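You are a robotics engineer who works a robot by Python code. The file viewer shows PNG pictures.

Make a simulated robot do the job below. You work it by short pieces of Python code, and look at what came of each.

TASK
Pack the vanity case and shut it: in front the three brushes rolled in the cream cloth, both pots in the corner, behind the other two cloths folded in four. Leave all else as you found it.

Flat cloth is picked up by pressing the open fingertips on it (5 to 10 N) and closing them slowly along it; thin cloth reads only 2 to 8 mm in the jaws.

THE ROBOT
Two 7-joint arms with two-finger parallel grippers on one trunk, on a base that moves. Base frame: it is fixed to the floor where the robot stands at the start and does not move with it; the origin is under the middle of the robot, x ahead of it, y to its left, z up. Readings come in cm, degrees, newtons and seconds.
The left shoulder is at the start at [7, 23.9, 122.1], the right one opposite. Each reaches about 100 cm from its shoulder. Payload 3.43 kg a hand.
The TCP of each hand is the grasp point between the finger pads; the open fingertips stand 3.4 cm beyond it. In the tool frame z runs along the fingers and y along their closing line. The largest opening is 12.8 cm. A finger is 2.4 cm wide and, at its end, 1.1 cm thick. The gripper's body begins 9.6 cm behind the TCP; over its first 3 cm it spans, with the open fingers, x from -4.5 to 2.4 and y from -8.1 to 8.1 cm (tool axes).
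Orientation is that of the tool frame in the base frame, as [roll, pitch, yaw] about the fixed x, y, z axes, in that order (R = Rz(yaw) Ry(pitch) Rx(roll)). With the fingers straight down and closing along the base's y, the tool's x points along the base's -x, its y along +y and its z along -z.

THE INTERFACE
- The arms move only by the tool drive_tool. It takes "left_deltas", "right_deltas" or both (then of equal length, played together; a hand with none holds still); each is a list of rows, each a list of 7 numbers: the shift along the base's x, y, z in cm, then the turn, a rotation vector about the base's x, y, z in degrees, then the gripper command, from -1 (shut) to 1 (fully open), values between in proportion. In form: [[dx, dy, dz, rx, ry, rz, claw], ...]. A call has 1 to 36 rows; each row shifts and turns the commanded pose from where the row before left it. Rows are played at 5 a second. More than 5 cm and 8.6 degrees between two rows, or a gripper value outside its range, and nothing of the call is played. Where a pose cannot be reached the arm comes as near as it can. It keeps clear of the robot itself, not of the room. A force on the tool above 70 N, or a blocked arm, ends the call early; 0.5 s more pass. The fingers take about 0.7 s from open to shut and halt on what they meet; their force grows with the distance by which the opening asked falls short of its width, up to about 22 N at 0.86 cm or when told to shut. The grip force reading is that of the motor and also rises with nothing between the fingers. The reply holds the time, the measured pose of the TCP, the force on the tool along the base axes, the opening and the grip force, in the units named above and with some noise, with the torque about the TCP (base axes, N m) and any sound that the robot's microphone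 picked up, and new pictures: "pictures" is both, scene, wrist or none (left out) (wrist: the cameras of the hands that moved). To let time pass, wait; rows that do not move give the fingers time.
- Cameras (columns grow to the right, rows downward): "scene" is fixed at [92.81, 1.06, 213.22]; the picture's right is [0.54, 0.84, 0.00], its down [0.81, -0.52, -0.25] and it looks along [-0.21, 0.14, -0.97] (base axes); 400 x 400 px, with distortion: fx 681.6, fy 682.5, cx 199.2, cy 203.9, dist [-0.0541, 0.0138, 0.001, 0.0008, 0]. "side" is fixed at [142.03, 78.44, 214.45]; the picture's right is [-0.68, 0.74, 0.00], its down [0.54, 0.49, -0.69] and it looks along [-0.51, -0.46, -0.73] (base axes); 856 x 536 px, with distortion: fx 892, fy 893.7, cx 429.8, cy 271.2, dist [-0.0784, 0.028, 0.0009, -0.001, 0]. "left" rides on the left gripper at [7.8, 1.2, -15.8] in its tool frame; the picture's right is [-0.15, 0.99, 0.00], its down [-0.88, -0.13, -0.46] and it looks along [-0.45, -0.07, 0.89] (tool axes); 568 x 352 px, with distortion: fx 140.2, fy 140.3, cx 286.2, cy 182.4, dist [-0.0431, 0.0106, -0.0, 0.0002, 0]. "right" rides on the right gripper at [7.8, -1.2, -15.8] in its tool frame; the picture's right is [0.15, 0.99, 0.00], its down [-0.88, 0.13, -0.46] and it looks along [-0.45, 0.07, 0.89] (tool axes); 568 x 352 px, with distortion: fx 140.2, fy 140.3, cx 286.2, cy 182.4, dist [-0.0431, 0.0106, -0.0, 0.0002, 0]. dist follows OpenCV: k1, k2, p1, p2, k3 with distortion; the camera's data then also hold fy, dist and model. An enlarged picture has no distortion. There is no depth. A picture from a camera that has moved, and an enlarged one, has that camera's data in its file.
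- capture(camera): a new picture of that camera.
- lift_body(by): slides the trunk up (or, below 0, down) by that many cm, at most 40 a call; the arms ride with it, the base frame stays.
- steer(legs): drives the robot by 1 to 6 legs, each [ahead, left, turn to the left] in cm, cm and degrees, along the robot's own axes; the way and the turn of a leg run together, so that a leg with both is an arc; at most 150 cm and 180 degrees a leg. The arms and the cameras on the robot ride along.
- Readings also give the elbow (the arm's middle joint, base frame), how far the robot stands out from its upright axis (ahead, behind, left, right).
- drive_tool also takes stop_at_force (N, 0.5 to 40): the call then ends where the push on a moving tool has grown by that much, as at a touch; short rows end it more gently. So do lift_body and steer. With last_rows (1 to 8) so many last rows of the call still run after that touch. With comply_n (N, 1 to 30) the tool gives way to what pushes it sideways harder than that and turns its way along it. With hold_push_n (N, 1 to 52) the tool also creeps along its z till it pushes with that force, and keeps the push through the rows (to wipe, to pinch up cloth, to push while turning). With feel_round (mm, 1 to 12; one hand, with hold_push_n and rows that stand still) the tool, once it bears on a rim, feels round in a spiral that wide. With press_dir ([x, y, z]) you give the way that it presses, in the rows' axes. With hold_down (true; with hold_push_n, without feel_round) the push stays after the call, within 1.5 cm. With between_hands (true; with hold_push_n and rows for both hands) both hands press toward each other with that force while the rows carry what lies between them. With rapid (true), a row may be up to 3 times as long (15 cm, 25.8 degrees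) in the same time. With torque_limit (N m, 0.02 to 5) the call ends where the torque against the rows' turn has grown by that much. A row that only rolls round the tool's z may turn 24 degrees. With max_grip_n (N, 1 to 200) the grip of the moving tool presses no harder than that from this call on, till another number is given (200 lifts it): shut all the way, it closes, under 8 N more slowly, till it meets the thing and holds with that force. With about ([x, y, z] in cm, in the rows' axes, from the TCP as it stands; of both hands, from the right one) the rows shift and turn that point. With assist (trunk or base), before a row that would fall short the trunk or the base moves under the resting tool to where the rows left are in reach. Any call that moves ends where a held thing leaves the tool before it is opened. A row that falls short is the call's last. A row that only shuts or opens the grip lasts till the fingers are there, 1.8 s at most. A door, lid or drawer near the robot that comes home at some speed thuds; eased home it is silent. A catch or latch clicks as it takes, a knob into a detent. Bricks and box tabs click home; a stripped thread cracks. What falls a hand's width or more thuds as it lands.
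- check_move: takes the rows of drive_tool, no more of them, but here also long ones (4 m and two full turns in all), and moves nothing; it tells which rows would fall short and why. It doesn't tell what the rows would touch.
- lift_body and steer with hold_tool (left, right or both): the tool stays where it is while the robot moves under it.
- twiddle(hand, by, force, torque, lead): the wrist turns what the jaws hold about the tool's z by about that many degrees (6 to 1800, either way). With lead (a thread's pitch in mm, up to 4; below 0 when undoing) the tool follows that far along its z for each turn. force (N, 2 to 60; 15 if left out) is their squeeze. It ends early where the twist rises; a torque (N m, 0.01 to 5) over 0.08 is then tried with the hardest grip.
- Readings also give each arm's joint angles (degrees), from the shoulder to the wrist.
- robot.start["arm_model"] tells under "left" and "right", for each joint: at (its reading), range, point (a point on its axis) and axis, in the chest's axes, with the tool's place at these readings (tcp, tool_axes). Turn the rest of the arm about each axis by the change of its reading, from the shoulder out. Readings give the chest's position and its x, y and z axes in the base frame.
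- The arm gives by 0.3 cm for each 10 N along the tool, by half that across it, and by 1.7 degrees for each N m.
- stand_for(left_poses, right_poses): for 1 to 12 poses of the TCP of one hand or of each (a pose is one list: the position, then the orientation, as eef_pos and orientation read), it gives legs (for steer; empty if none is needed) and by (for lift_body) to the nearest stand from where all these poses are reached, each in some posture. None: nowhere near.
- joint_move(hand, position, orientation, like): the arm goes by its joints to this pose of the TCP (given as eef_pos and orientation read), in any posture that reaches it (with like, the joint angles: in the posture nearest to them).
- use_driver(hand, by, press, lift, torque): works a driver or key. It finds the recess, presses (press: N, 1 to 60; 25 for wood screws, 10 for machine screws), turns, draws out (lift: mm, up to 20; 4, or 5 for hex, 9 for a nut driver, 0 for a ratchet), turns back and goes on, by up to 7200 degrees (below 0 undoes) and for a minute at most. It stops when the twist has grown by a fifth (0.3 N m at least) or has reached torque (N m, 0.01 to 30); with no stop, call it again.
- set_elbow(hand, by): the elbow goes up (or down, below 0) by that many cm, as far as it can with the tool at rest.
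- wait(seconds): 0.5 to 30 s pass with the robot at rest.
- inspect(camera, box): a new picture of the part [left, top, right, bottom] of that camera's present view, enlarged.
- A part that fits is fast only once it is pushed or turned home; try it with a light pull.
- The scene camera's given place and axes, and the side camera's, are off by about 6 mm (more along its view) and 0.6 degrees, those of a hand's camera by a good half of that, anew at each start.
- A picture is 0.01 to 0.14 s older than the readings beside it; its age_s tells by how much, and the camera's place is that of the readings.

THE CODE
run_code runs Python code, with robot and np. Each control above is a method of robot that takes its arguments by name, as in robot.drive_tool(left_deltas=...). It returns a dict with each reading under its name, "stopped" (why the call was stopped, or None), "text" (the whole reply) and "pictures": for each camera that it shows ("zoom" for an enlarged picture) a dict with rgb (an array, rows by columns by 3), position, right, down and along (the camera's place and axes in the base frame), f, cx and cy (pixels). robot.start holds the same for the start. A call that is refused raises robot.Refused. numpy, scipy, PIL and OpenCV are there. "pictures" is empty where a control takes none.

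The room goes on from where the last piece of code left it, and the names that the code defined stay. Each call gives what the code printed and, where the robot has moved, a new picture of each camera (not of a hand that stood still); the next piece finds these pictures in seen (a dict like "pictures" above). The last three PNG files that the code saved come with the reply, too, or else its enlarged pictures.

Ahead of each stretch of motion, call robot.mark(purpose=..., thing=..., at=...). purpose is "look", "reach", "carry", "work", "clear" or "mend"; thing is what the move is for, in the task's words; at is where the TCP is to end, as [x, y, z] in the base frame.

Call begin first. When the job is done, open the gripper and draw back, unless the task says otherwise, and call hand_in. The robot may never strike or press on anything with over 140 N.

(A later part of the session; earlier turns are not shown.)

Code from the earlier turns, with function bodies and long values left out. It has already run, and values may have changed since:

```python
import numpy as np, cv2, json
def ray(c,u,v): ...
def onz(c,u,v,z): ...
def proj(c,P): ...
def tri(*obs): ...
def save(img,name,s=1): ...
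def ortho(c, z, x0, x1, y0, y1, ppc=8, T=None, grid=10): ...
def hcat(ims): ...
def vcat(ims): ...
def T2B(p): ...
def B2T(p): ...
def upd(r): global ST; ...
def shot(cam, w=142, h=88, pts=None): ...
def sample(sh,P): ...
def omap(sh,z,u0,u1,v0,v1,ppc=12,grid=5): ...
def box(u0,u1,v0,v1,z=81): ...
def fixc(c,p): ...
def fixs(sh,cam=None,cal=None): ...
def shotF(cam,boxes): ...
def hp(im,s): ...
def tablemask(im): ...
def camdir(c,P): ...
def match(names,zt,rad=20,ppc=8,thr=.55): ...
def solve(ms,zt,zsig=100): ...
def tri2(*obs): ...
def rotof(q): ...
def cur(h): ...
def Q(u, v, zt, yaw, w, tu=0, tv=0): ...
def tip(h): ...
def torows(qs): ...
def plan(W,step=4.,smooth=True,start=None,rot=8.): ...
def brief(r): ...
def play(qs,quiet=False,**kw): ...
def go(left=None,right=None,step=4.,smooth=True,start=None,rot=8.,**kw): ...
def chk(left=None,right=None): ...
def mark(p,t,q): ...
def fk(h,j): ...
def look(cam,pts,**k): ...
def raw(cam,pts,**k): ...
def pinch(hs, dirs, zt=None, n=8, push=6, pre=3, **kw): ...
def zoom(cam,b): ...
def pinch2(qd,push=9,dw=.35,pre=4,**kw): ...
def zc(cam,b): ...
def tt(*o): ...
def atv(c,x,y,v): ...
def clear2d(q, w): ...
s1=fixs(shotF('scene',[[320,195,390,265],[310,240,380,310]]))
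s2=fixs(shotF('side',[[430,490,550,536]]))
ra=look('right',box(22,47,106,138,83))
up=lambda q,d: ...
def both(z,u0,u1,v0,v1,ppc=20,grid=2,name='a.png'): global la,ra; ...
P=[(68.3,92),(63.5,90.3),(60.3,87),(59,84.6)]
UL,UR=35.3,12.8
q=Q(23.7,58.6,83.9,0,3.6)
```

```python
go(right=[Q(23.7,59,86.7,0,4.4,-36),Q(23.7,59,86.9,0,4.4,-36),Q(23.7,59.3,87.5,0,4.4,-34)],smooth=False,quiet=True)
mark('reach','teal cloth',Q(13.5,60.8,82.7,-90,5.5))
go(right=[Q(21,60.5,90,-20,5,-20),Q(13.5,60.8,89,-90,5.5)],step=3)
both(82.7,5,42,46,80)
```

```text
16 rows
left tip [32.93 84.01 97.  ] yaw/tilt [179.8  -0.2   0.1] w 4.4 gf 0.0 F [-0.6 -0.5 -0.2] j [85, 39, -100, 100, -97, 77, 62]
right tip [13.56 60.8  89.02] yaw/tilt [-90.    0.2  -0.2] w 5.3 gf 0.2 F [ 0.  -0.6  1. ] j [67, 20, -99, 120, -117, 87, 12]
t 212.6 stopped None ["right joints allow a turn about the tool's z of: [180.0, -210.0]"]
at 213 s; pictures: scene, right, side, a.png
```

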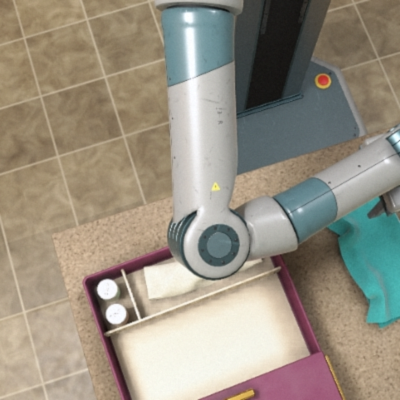

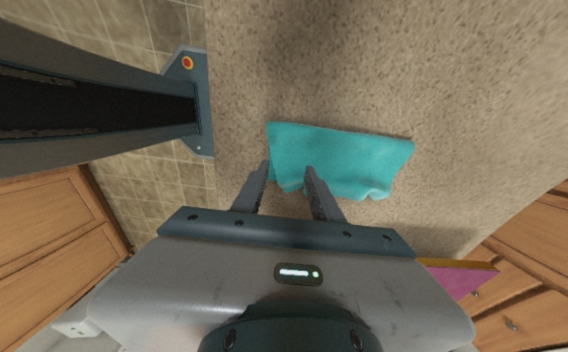

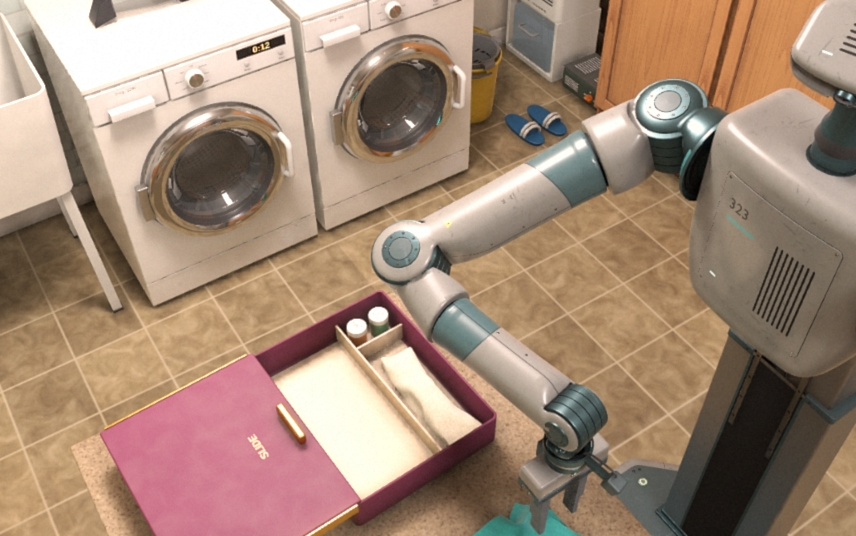

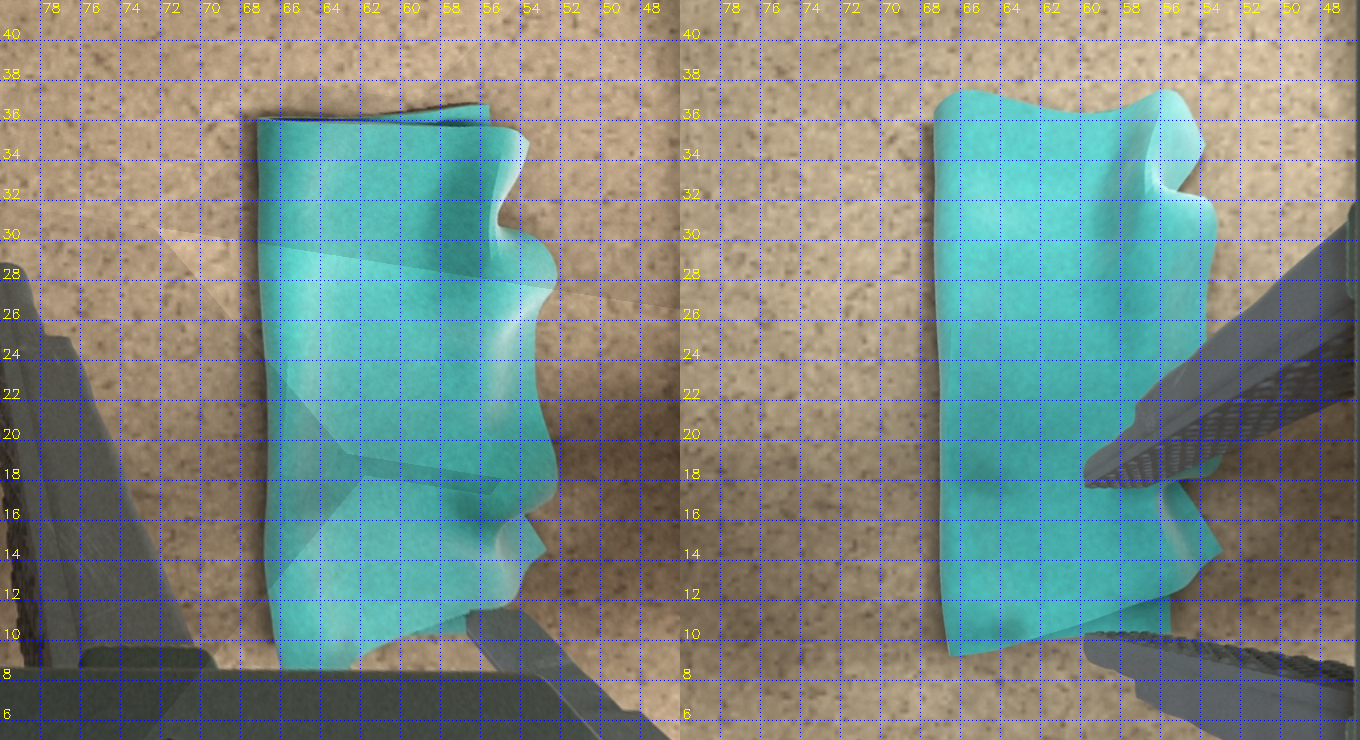

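```python
def pinchd(h,ue,v,yaw,w0=5.4,dh=.6,shift=1.2,push=9,sgn=1):
    # both layers at a strip's end that lies at u=ue; the strip goes on toward sgn*u
    uc=ue+sgn*(w0/2-.1);T=lambda w:-sgn*min(13,np.degrees(np.arcsin(dh/(w+1.1))))
    q0=Q(uc,v,82.4,yaw,w0,0,T(w0))
    go(**{h:[up(q0,3.5),up(q0,.6)]},step=[2.5,1.3],quiet=True)
    A=[cur(h)]+[q0.copy() for i in range(5)];n=15
    for i in range(1,n+1):
        w=w0*(1-i/n);A.append(Q(uc+sgn*shift*i/n,v,82.4,yaw,w,0,T(w)))
    return play({h:np.array(A+[A[-1]]*2)},hold_push_n=push)
pinchd('right',10.4,60.7,-90)
save(hcat([zoom('right',[216,100,356,220]),zoom('side',[480,466,600,536])]),'b.png')
```

```text
22 rows
left tip [32.91 83.96 97.04] yaw/tilt [179.8  -0.2   0.1] w 4.4 gf 0.0 F [ 0.1 -0.5 -0.4] j [84, 38, -100, 99, -97, 77, 62]
right tip [14.02 60.77 82.71] yaw/tilt [-90.2   0.1 -13. ] w 0.9 gf 21.9 F [-4.2 -0.8  8.3] j [61, 19, -107, 120, -139, 87, 19]
t 219.2 stopped None ["right joints allow a turn about the tool's z of: [190.0, -220.0]"]
at 219 s; pictures: scene, right, side, b.png
```

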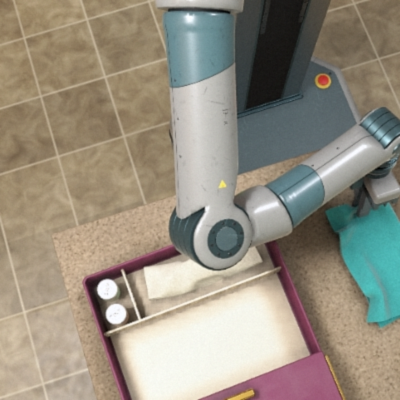

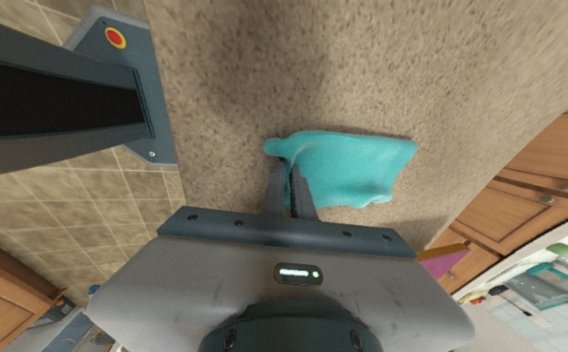

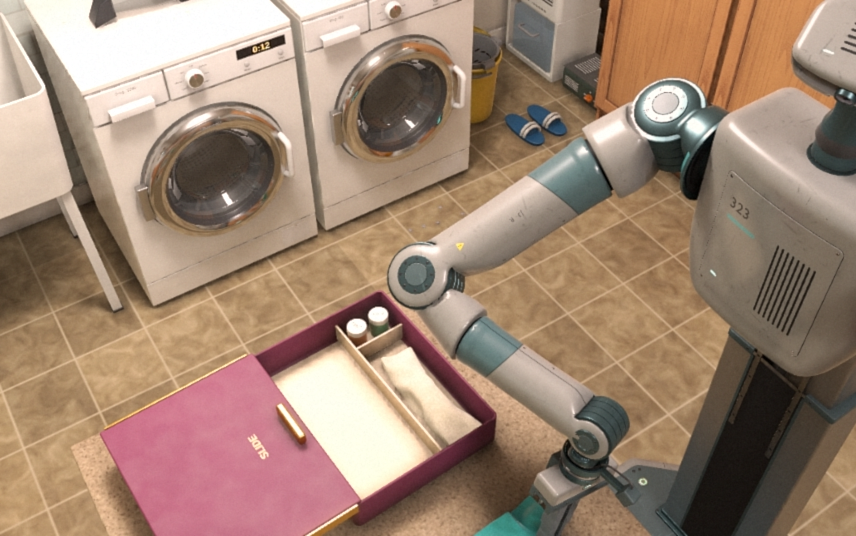

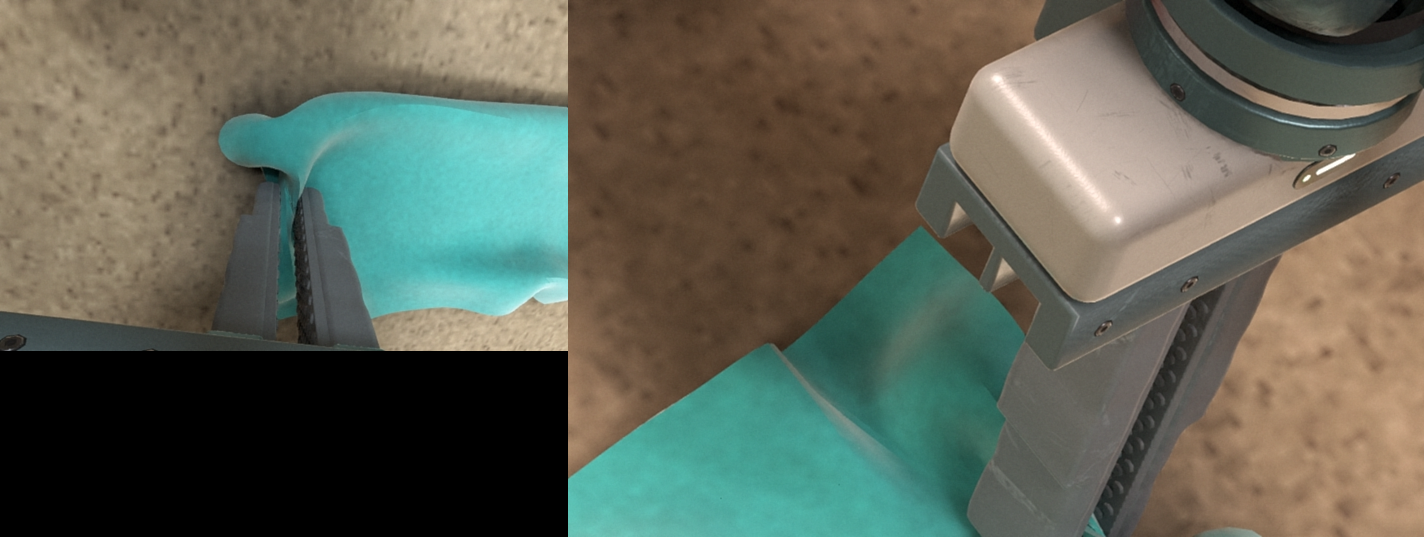

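```python
mark('carry','teal cloth',Q(29.5,10.5,108,2.2,0))
Rw=[Q(16.5,60.7,91,-90,0,0,-6),Q(24,60.7,103,-90,0),Q(28,58,112,-78,0),Q(29,44,115,-45,0),Q(29.5,16,115,2.2,0),Q(29.5,12,114,2.2,0)]
r=chk(right=Rw+[Q(29.6,11,106,2.2,0),Q(29,27,92,2.2,0),Q(29.6,13,86,2.2,0)])
if 'every row' in r['text']:
    go(right=Rw,step=[2,2.5,3,3,3,1.5])
    save(hcat([zoom('side',[220,180,460,440]),zoom('right',[206,90,366,220])]),'b.png',1.2)
```

```text
every row is in reach
35 rows
left tip [32.95 83.8  97.05] yaw/tilt [179.8  -0.1   0.1] w 4.4 gf 0.1 F [0.  0.2 0.6] j [84, 39, -100, 99, -97, 77, 62]
right tip [ 29.79  11.8  113.57] yaw/tilt [ 2.  -0.1 -0. ] w 0.78 gf 19.7 F [-0.   0.4 -0.1] j [87, 69, -78, 94, -91, 99, -156]
t 226.8 stopped None ["right joints allow a turn about the tool's z of: [320.0, -10.0]"]
at 227 s; pictures: scene, right, side, b.png
```

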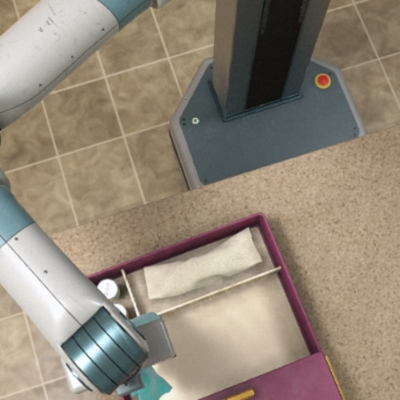

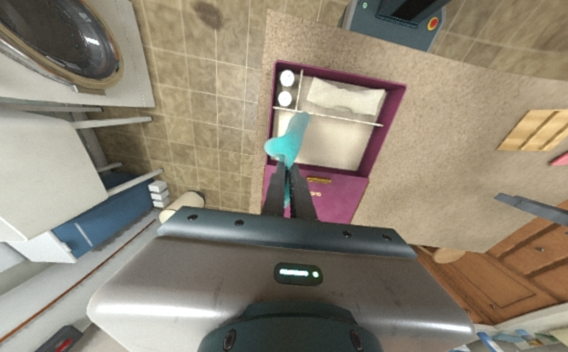

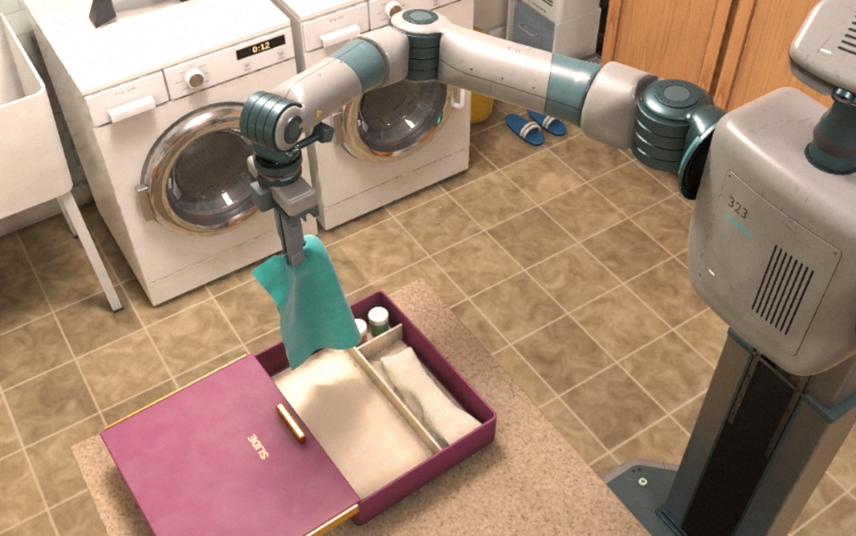

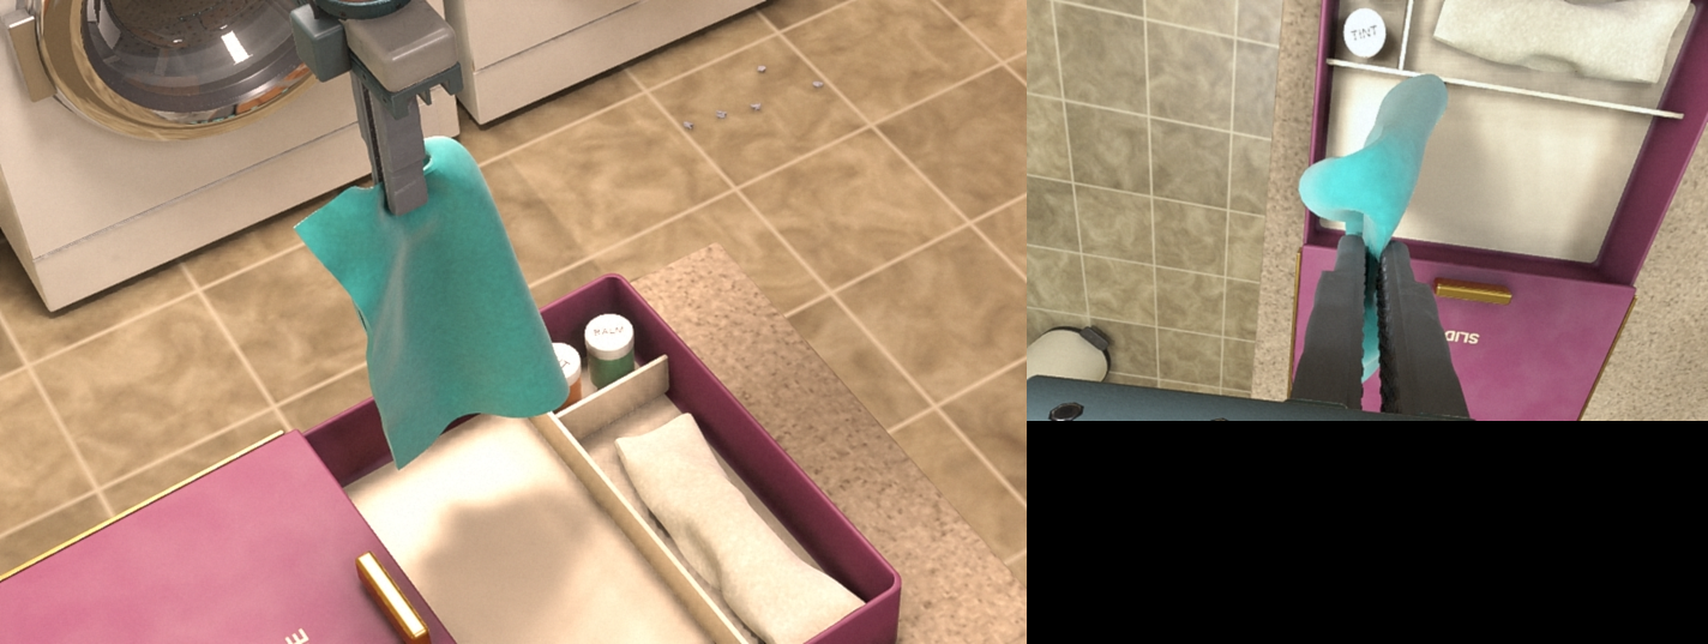

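```python
zs=zc('side',[240,220,380,380]);zr=zc('right',[246,95,336,175]);zn=zc('scene',[110,330,190,400])
save(hcat([zs['rgb'],zn['rgb']]),'a.png');save(zr['rgb'],'b.png')
s0=zc('side',[220,180,460,440]);r0=zc('right',[206,90,366,220])
print('crease low',tt((s0,562/1.2,395/1.2),(r0,(1432-1027)/1.2,82/1.2)))
for v in(11,13,15): print(v,atv(s0,398/1.2,467/1.2,v),atv(s0,295/1.2,228/1.2,v))
```

```text
crease low (array([21.86, 15.7 , 92.09]), array([0.01, 0.01]))
11 [33.34 11.   86.8 ] [ 37.01  11.   114.36]
13 [34.03 13.   89.5 ] [ 37.61  13.   116.48]
15 [34.71 15.   92.2 ] [ 38.22  15.   118.61]
at 229 s; pictures: a.png, b.png
```

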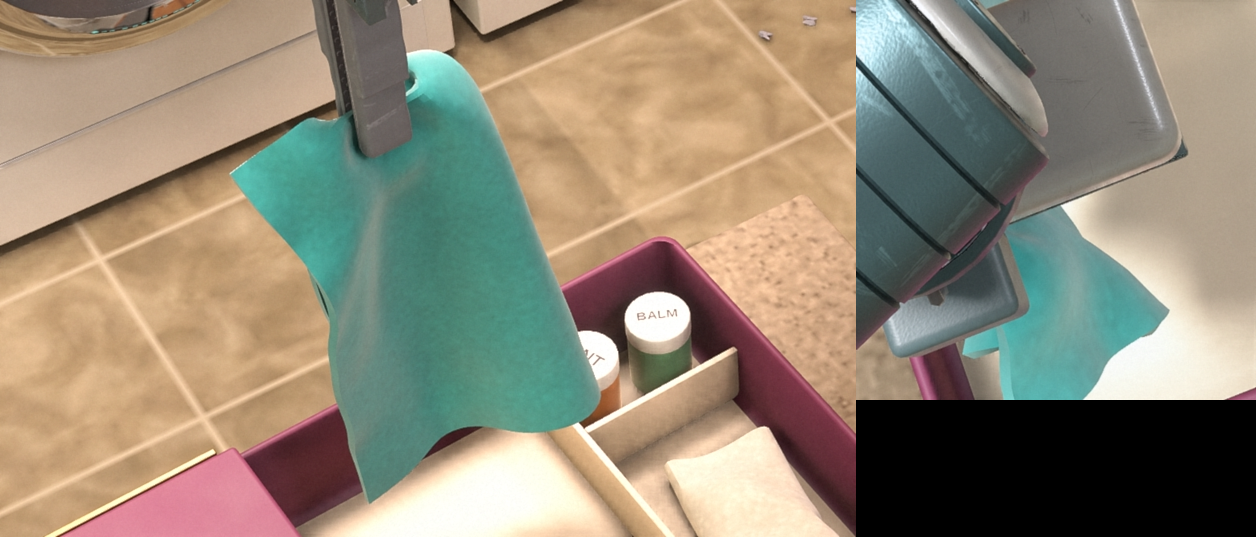

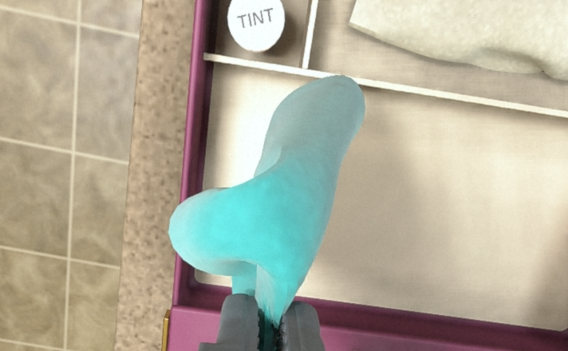

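```python
print('A low',tt((zs,370,502),(zn,312,312)))
def atz(c,x,y,z): return B2T(onz(c,x,y,z))
print('B?',atz(zn,110,345,91),atz(zn,110,345,102),atz(zn,110,345,112), tt((zs,326,315),(zn,110,345)))
print('A top',tt((zs,231,174),(zn,160,399)))
save(hcat([zoom('side',[270,260,320,340]),zoom('scene',[120,365,160,400])]),'a.png',1.3)
lv=look('left',box(22,38,6,18,92)+box(22,38,6,18,114));print(proj(lv['base'],T2B([[30,12,92],[30,12,114]])))
```

```text
A low (array([34.84, 15.28, 92.38]), array([0.04, 0.04]))
B? [33.62  8.25 91.  ] [ 33.88   9.27 102.  ] [ 34.11  10.19 112.  ] (array([ 33.54,   9.21, 100.29]), array([0.31, 0.31]))
A top (array([ 36.5 ,  11.15, 114.4 ]), array([0.53, 0.53]))
[[    1097.25       55.26]
 [42575930.37  -715565.67]]
at 229 s; pictures: a.png
```

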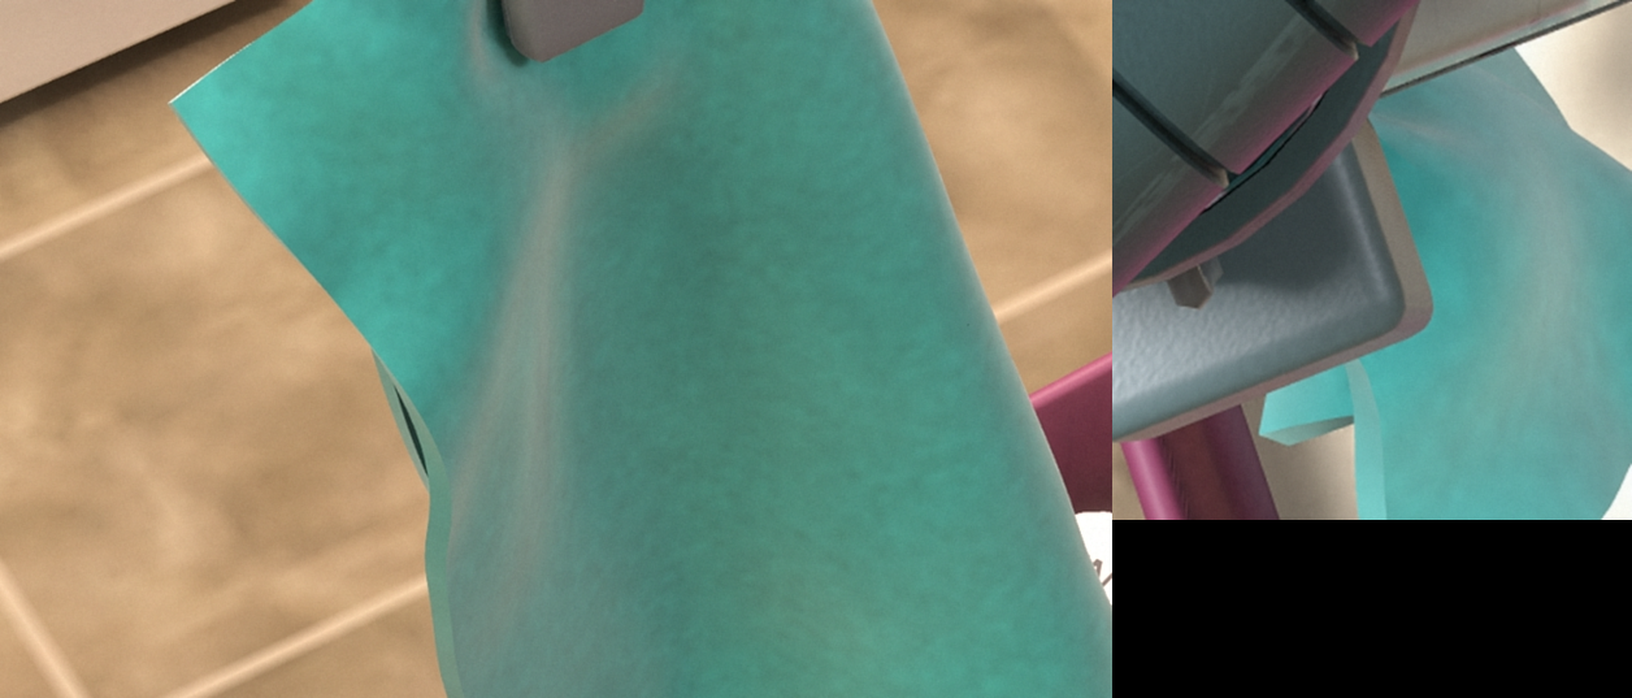

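```python
mark('work','teal cloth',Q(30,15,86.5,2.2,0))
Rw=[Q(31.4,8.5,109,4,0),Q(31.5,7.4,104.2,4,0),Q(31.2,13,101,4,0),Q(30.8,20,96.5,3,0),Q(30.5,26,92.5,2.2,0)]
go(right=Rw,step=[2,1.6,1.8,1.8,1.8])
def incase(z=83.3,name='a.png'):
    global ra,s1,s2
    ra=look('right',box(20,40,6,42,z));s1=fixs(shotF('scene',[[100,290,220,400],[200,260,330,400]]));s2=fixs(shotF('side',[[260,320,400,440],[310,390,450,510]]))
    save(vcat([hcat([omap(ra,z,19,41,4,43,18,2),omap(s1,z,19,41,4,43,18,2)]),hcat([omap(s2,z,19,41,4,43,18,2),cv2.resize(zoom('side',[260,310,460,490]),(630,396))])]),name)
incase()
```

```text
23 rows
left tip [32.95 83.84 97.04] yaw/tilt [179.8  -0.1   0.1] w 4.4 gf 0.1 F [0.1 0.1 0.4] j [84, 39, -100, 99, -97, 77, 62]
right tip [30.43 26.22 92.61] yaw/tilt [ 2.7  0.3 -0.1] w 0.78 gf 20.5 F [ 0.3 -0.2  0.6] j [70, 56, -87, 100, -103, 78, -138]
t 234.5 stopped None ["right joints allow a turn about the tool's z of: [310.0, -30.0]"]
at 234 s; pictures: scene, right, side, a.png
```

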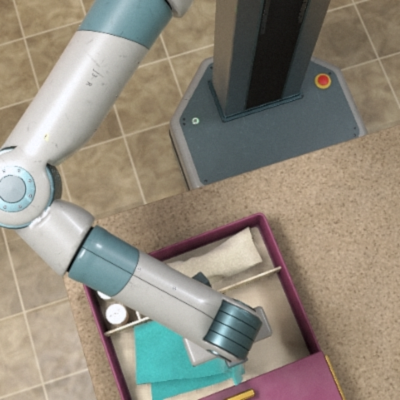

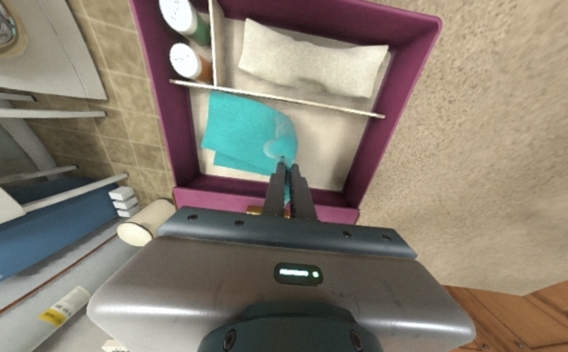

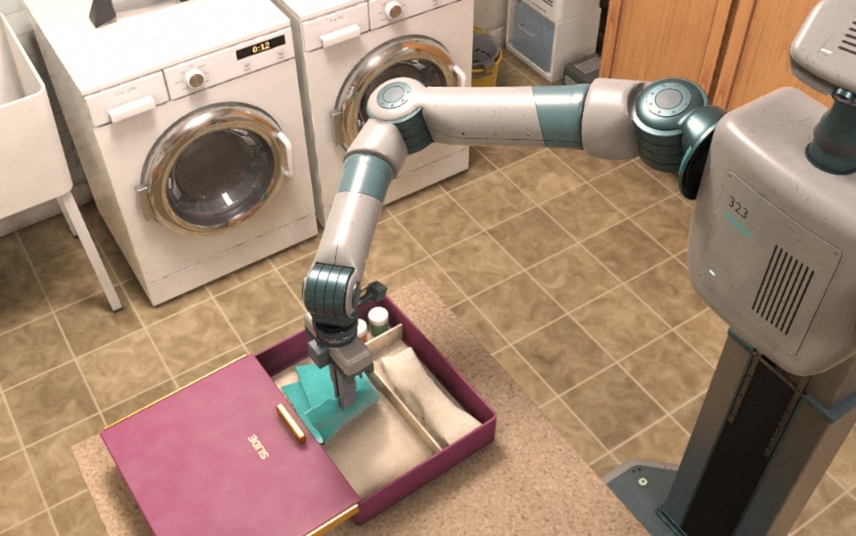

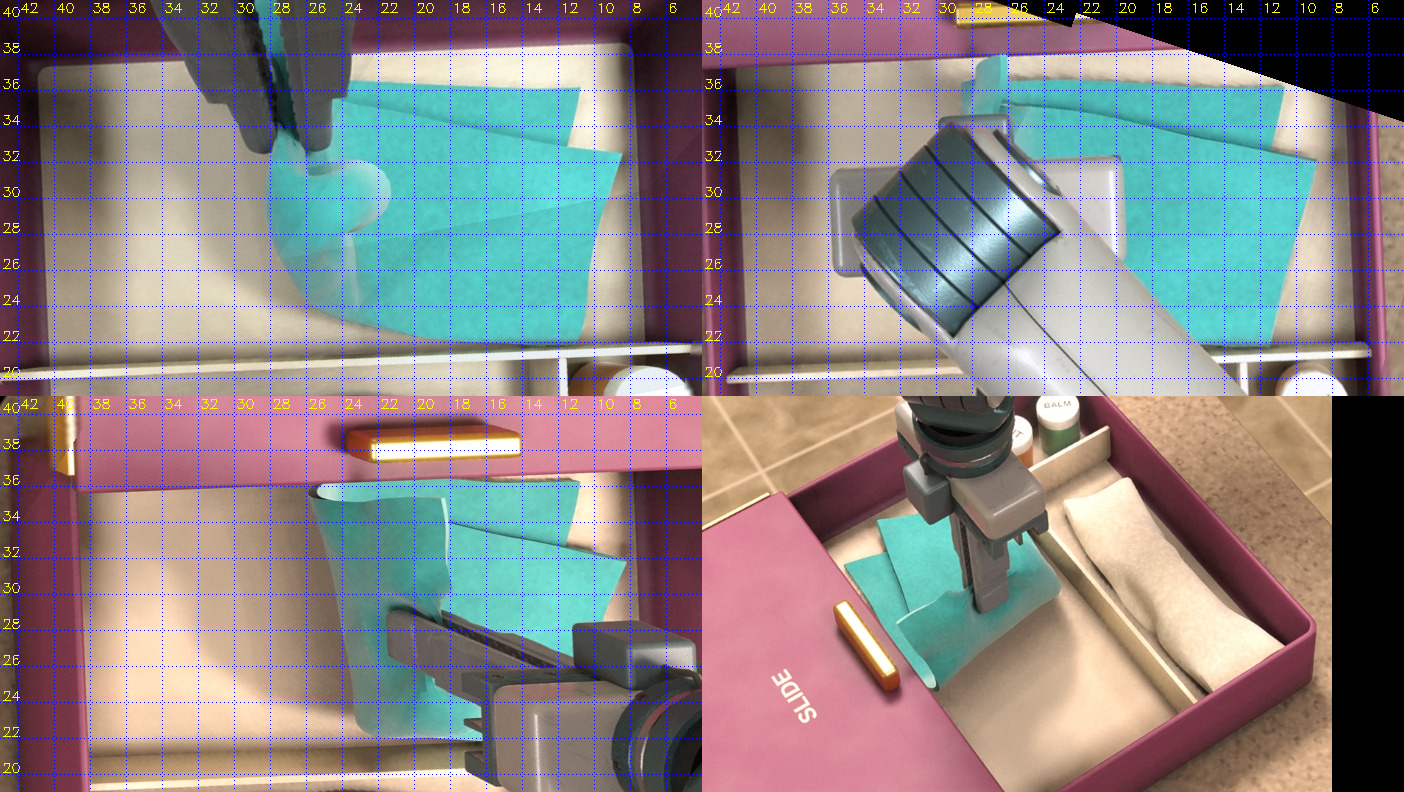

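```python
Rw=[Q(29.8,22.5,92.8,2.2,0,-4),Q(29.3,18.3,91,2.2,0,-16),Q(29,15.8,88.3,2.2,0,-27),Q(29,15,86.5,2.2,0,-34)]
r=chk(right=Rw)
if 'every row' in r['text']:
    go(right=Rw,step=1.5,rot=6);incase()
```

```text
every row is in reach
13 rows
left tip [32.94 83.84 97.05] yaw/tilt [179.8  -0.1   0.1] w 4.4 gf 0.0 F [-0.2  0.7  0.4] j [84, 39, -100, 99, -97, 77, 62]
right tip [29.01 15.06 86.47] yaw/tilt [  2. -34.  -0.] w 0.68 gf 19.1 F [-0.4 -1.   1.6] j [68, 49, -99, 95, -129, 93, -127]
t 237.7 stopped None ["right joints allow a turn about the tool's z of: [330.0, -50.0]"]
at 238 s; pictures: scene, right, side, a.png
```

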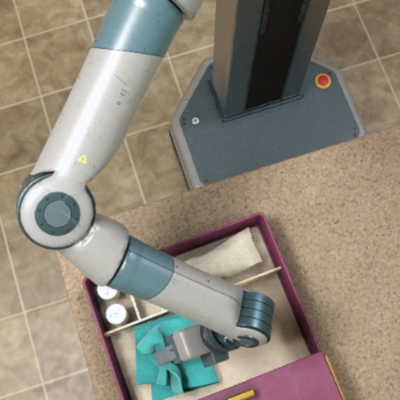

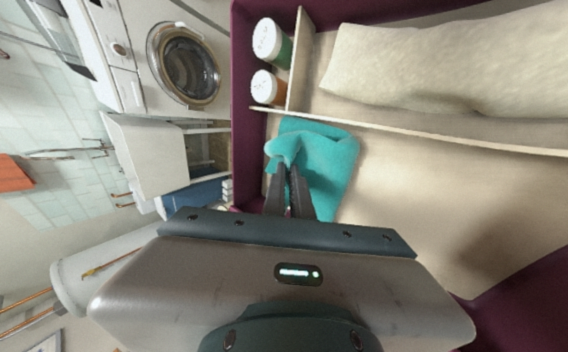

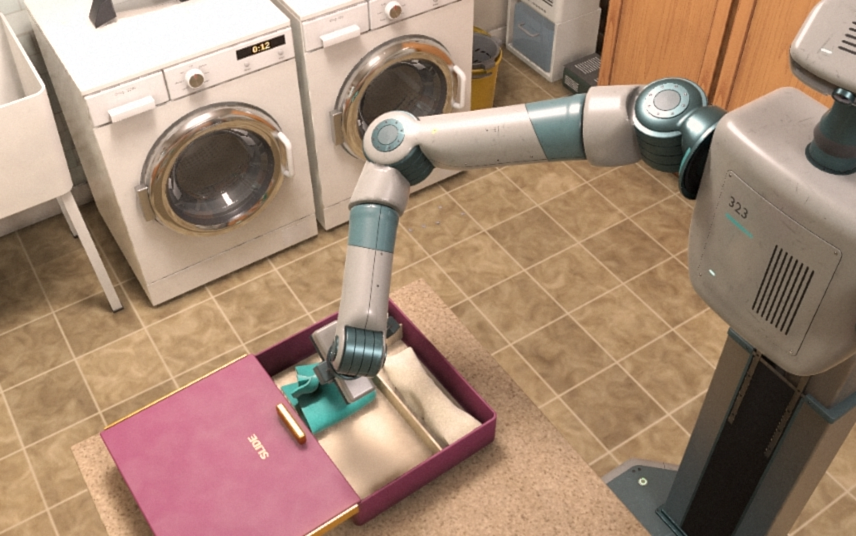

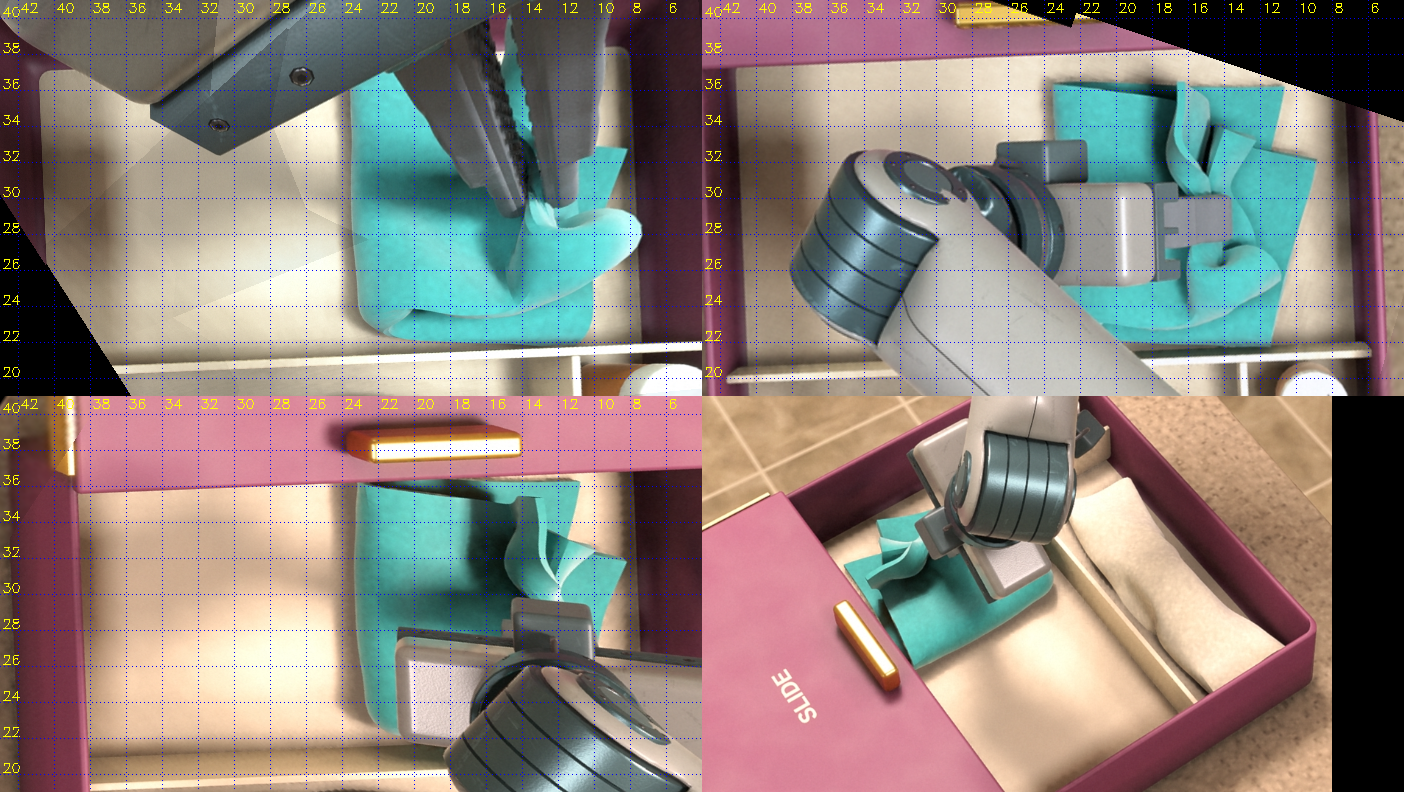

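```python
mark('clear','teal cloth',Q(27,24,97,0,4.4))
go(right=[Q(28.9,14.3,86.5,2.2,0,-36),Q(28.9,14.1,86.7,2.2,4.4,-36),Q(28.9,14.1,86.9,2.2,4.4,-36),Q(28.9,14.3,87.6,2.2,4.4,-35)],smooth=False,quiet=True)
go(right=[Q(28.9,16,92,2.2,4.4,-25),Q(26,26,97,0,4.4,0)],step=[2,3])
incase(83.8)
```

```text
9 rows
left tip [32.95 83.83 97.05] yaw/tilt [179.8  -0.1   0.1] w 4.4 gf 0.0 F [ 0.2 -0.   0.4] j [84, 39, -100, 99, -97, 77, 62]
right tip [26.   25.98 97.02] yaw/tilt [ 0.2  0.3 -0.2] w 4.4 gf 0.1 F [-0.2  0.1  0.3] j [73, 62, -86, 110, -102, 82, -131]
t 241.1 stopped None ["right joints allow a turn about the tool's z of: [300.0, -40.0]"]
at 241 s; pictures: scene, right, side, a.png
```

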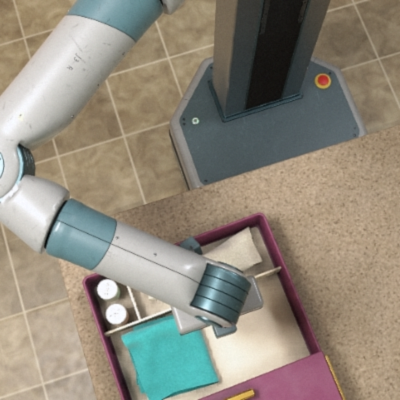

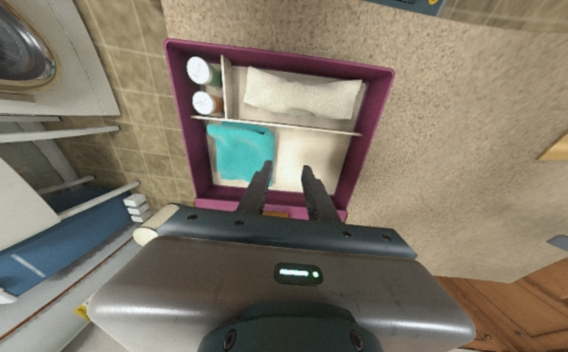

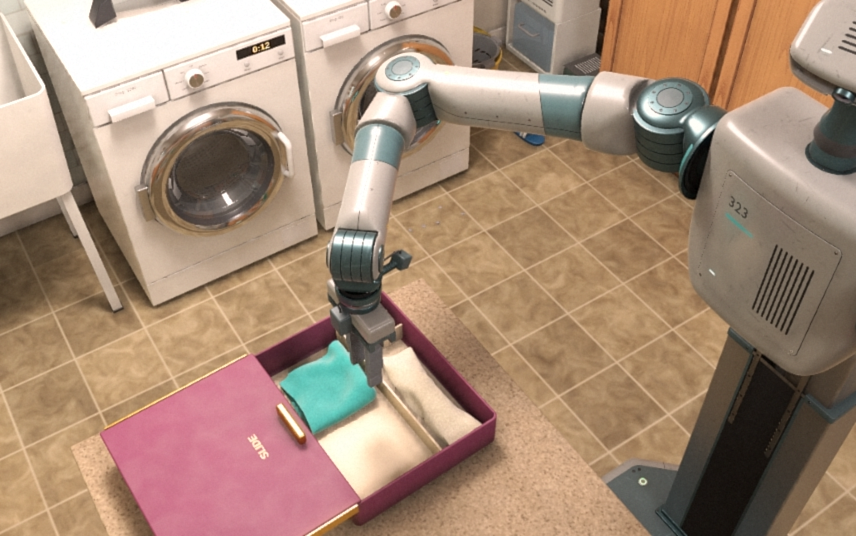

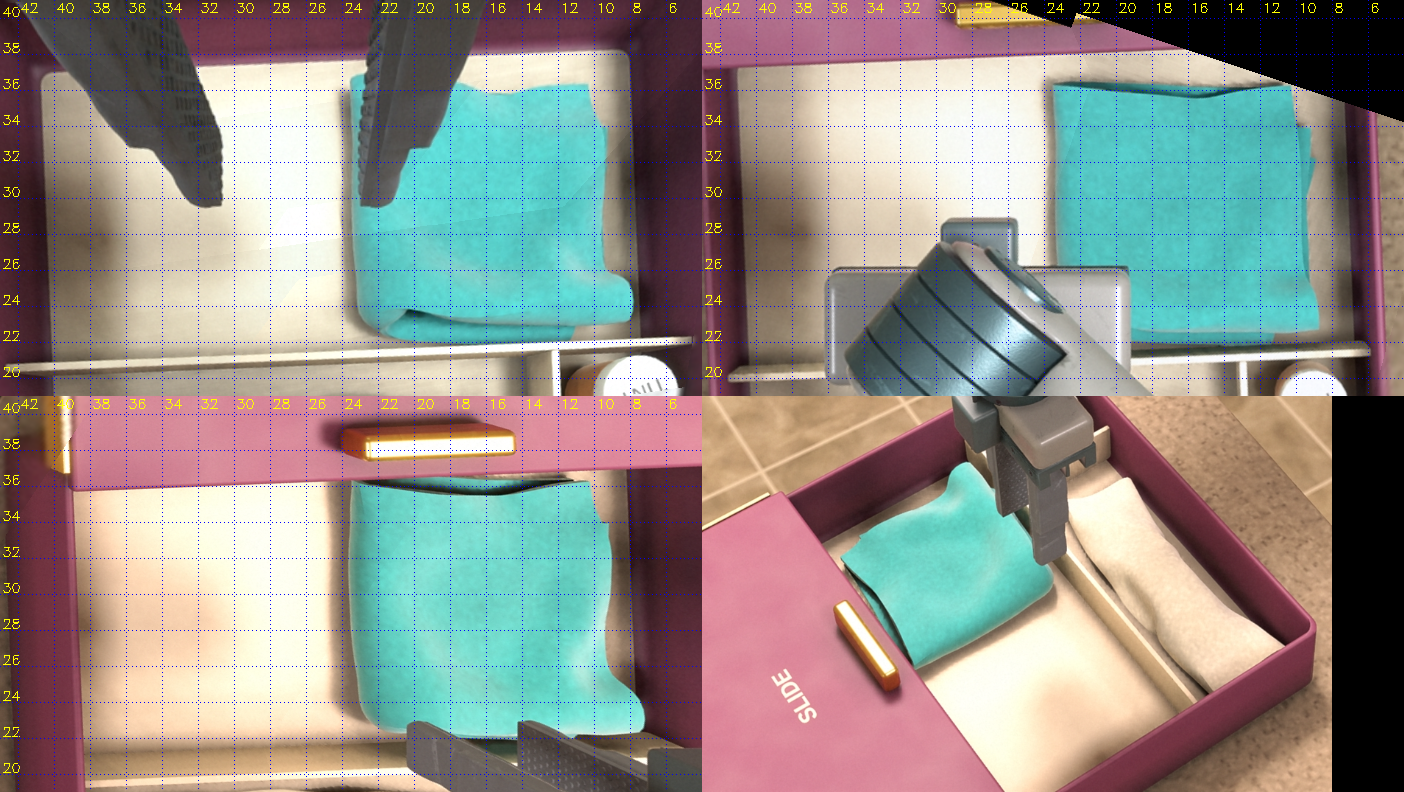

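```python
mark('reach','red cloth',Q(8.7,114.8,82.4,30,4.4))
r=upd(robot.steer(legs=[[0,37,0]]));brief(r);print(B2T([*r['robot x, y, heading'][:2],0]),r['robot x, y, heading'])
for yl,yr in((185,30),(185,20),(190,15),(195,20)):
    print(yl,yr,end=' ');chk(left=[Q(23,118,94,yl,4.4),Q(20.05,117.15,88,yl,4.4),Q(20.05,117.15,82.3,yl,4.4)],right=[Q(10,92,96,15,4.4),Q(8.7,114.8,88,yr,4.4),Q(8.7,114.8,82.3,yr,4.4)])
la=look('left',box(2,24,108,138,83));save(omap(la,82.5,1,25,106,138,32,1),'a.png')
```

```text
left tip [ 32.84 120.82  97.03] yaw/tilt [179.8  -0.1   0.1] w 4.4 gf 0.1 F [ 0.1 -0.2  0. ] j [84, 39, -100, 99, -97, 77, 62]
right tip [25.89 62.97 97.04] yaw/tilt [ 0.2  0.3 -0.2] w 4.4 gf 0.0 F [-0.1  0.1  1.1] j [73, 62, -86, 110, -102, 82, -131]
t 244.0 stopped None []
[-28.13  99.63   0.  ] [49.47, 94.69, -13.9]
185 30 every row is in reach
185 20 every row is in reach
190 15 every row is in reach
195 20 every row is in reach
at 244 s; pictures: scene, right, left, side, a.png
```

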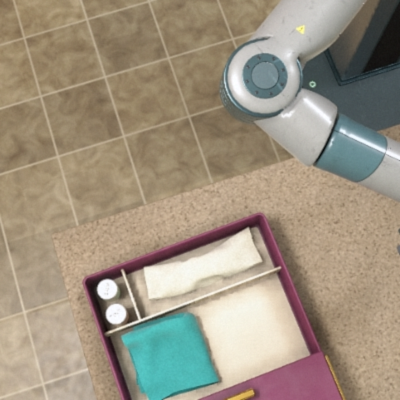

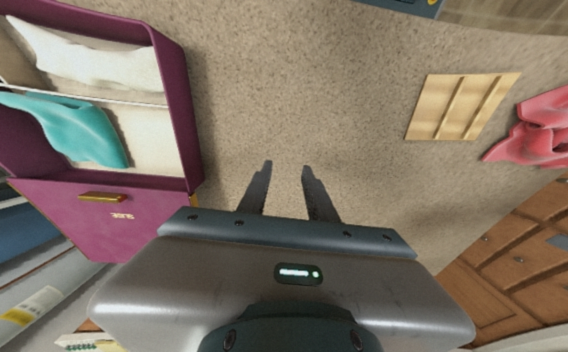

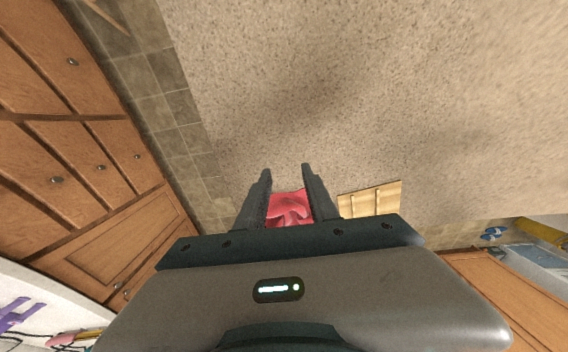

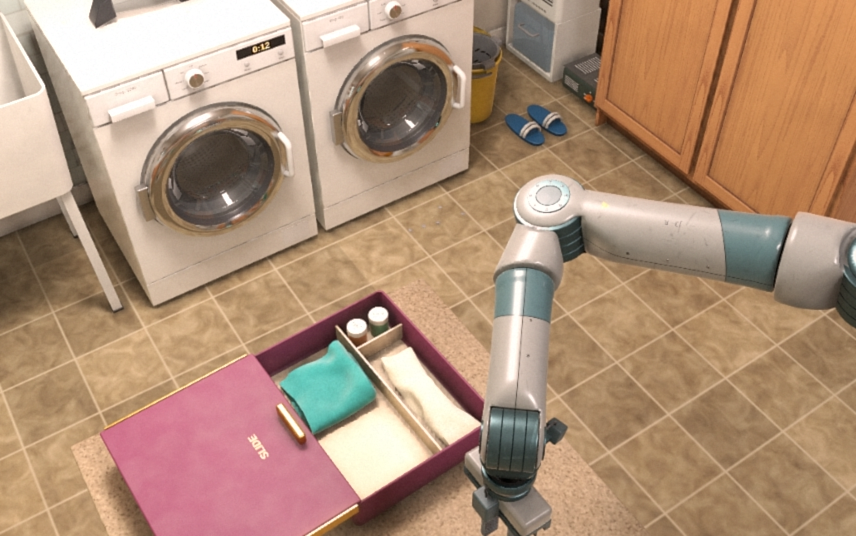

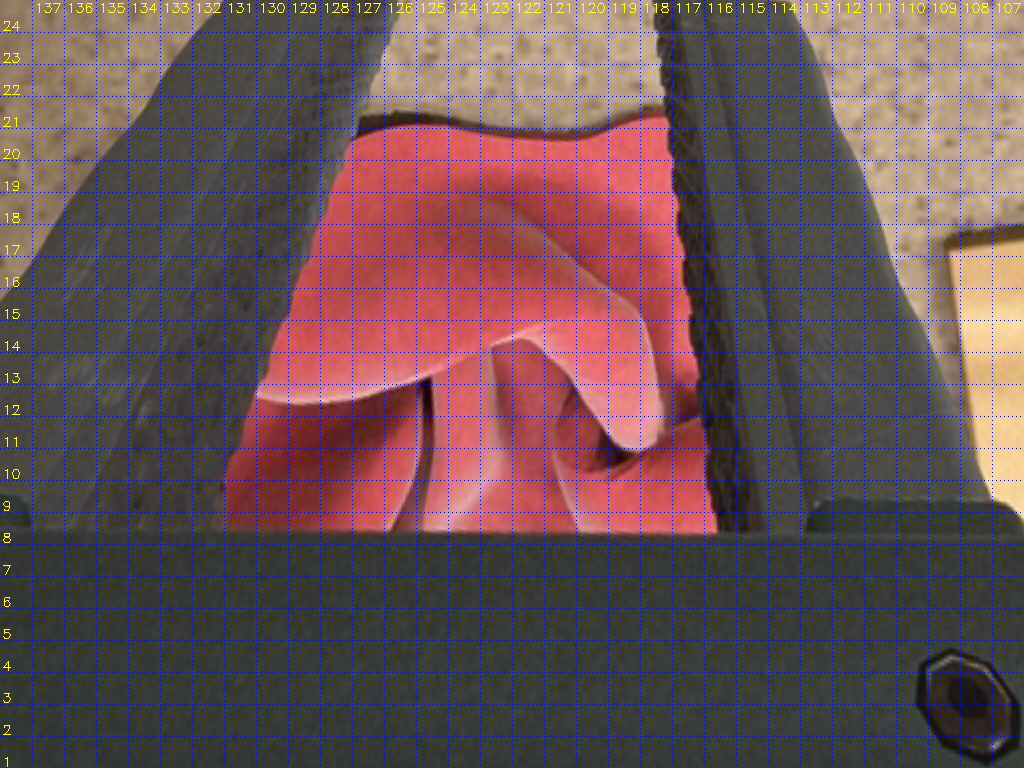

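```python
for du in(.5,1,2):
    print(du,end=' ');chk(left=[Q(23,118,94,185,4.4),Q(20.1,117.15,88,185,4.4),Q(20.1,117.15,82.3,185,4.4)],right=[Q(10,92,96,15,4.4),Q(8.6+du,114.8,88,26,4.4),Q(8.6+du,114.8,82.3,26,4.4)])
go(left=[Q(25,118.5,93,183,4.4),Q(20.6,117.15,88.5,185,4.4)],right=[Q(11,92,95,16,4.4),Q(8.3,114.8,88.5,26,4.4)],step=4.2)
la=look('left',box(2,24,108,130,83));ra=look('right',box(2,24,108,130,83))
save(hcat([omap(la,82.4,2,25,107,128,32,1),omap(ra,82.4,2,25,107,128,32,1)]),'a.png')
```

```text
0.5 every row is in reach
1 every row is in reach
2 every row is in reach
16 rows
left tip [ 20.56 117.22  88.49] yaw/tilt [185.   -0.    0.2] w 4.4 gf 0.1 F [-0.3 -0.1  0.2] j [75, 39, -105, 116, -112, 74, 87]
right tip [  8.31 114.78  88.49] yaw/tilt [25.9  0.   0.1] w 4.4 gf 0.1 F [-0.  -0.7  0.2] j [63, -4, -98, 105, -118, 91, -96]
t 248.4 stopped None ["left joints allow a turn about the tool's z of: [140.0, -90.0]", "right joints allow a turn about the tool's z of: [180.0, -80.0]"]
at 248 s; pictures: scene, right, left, side, a.png
```

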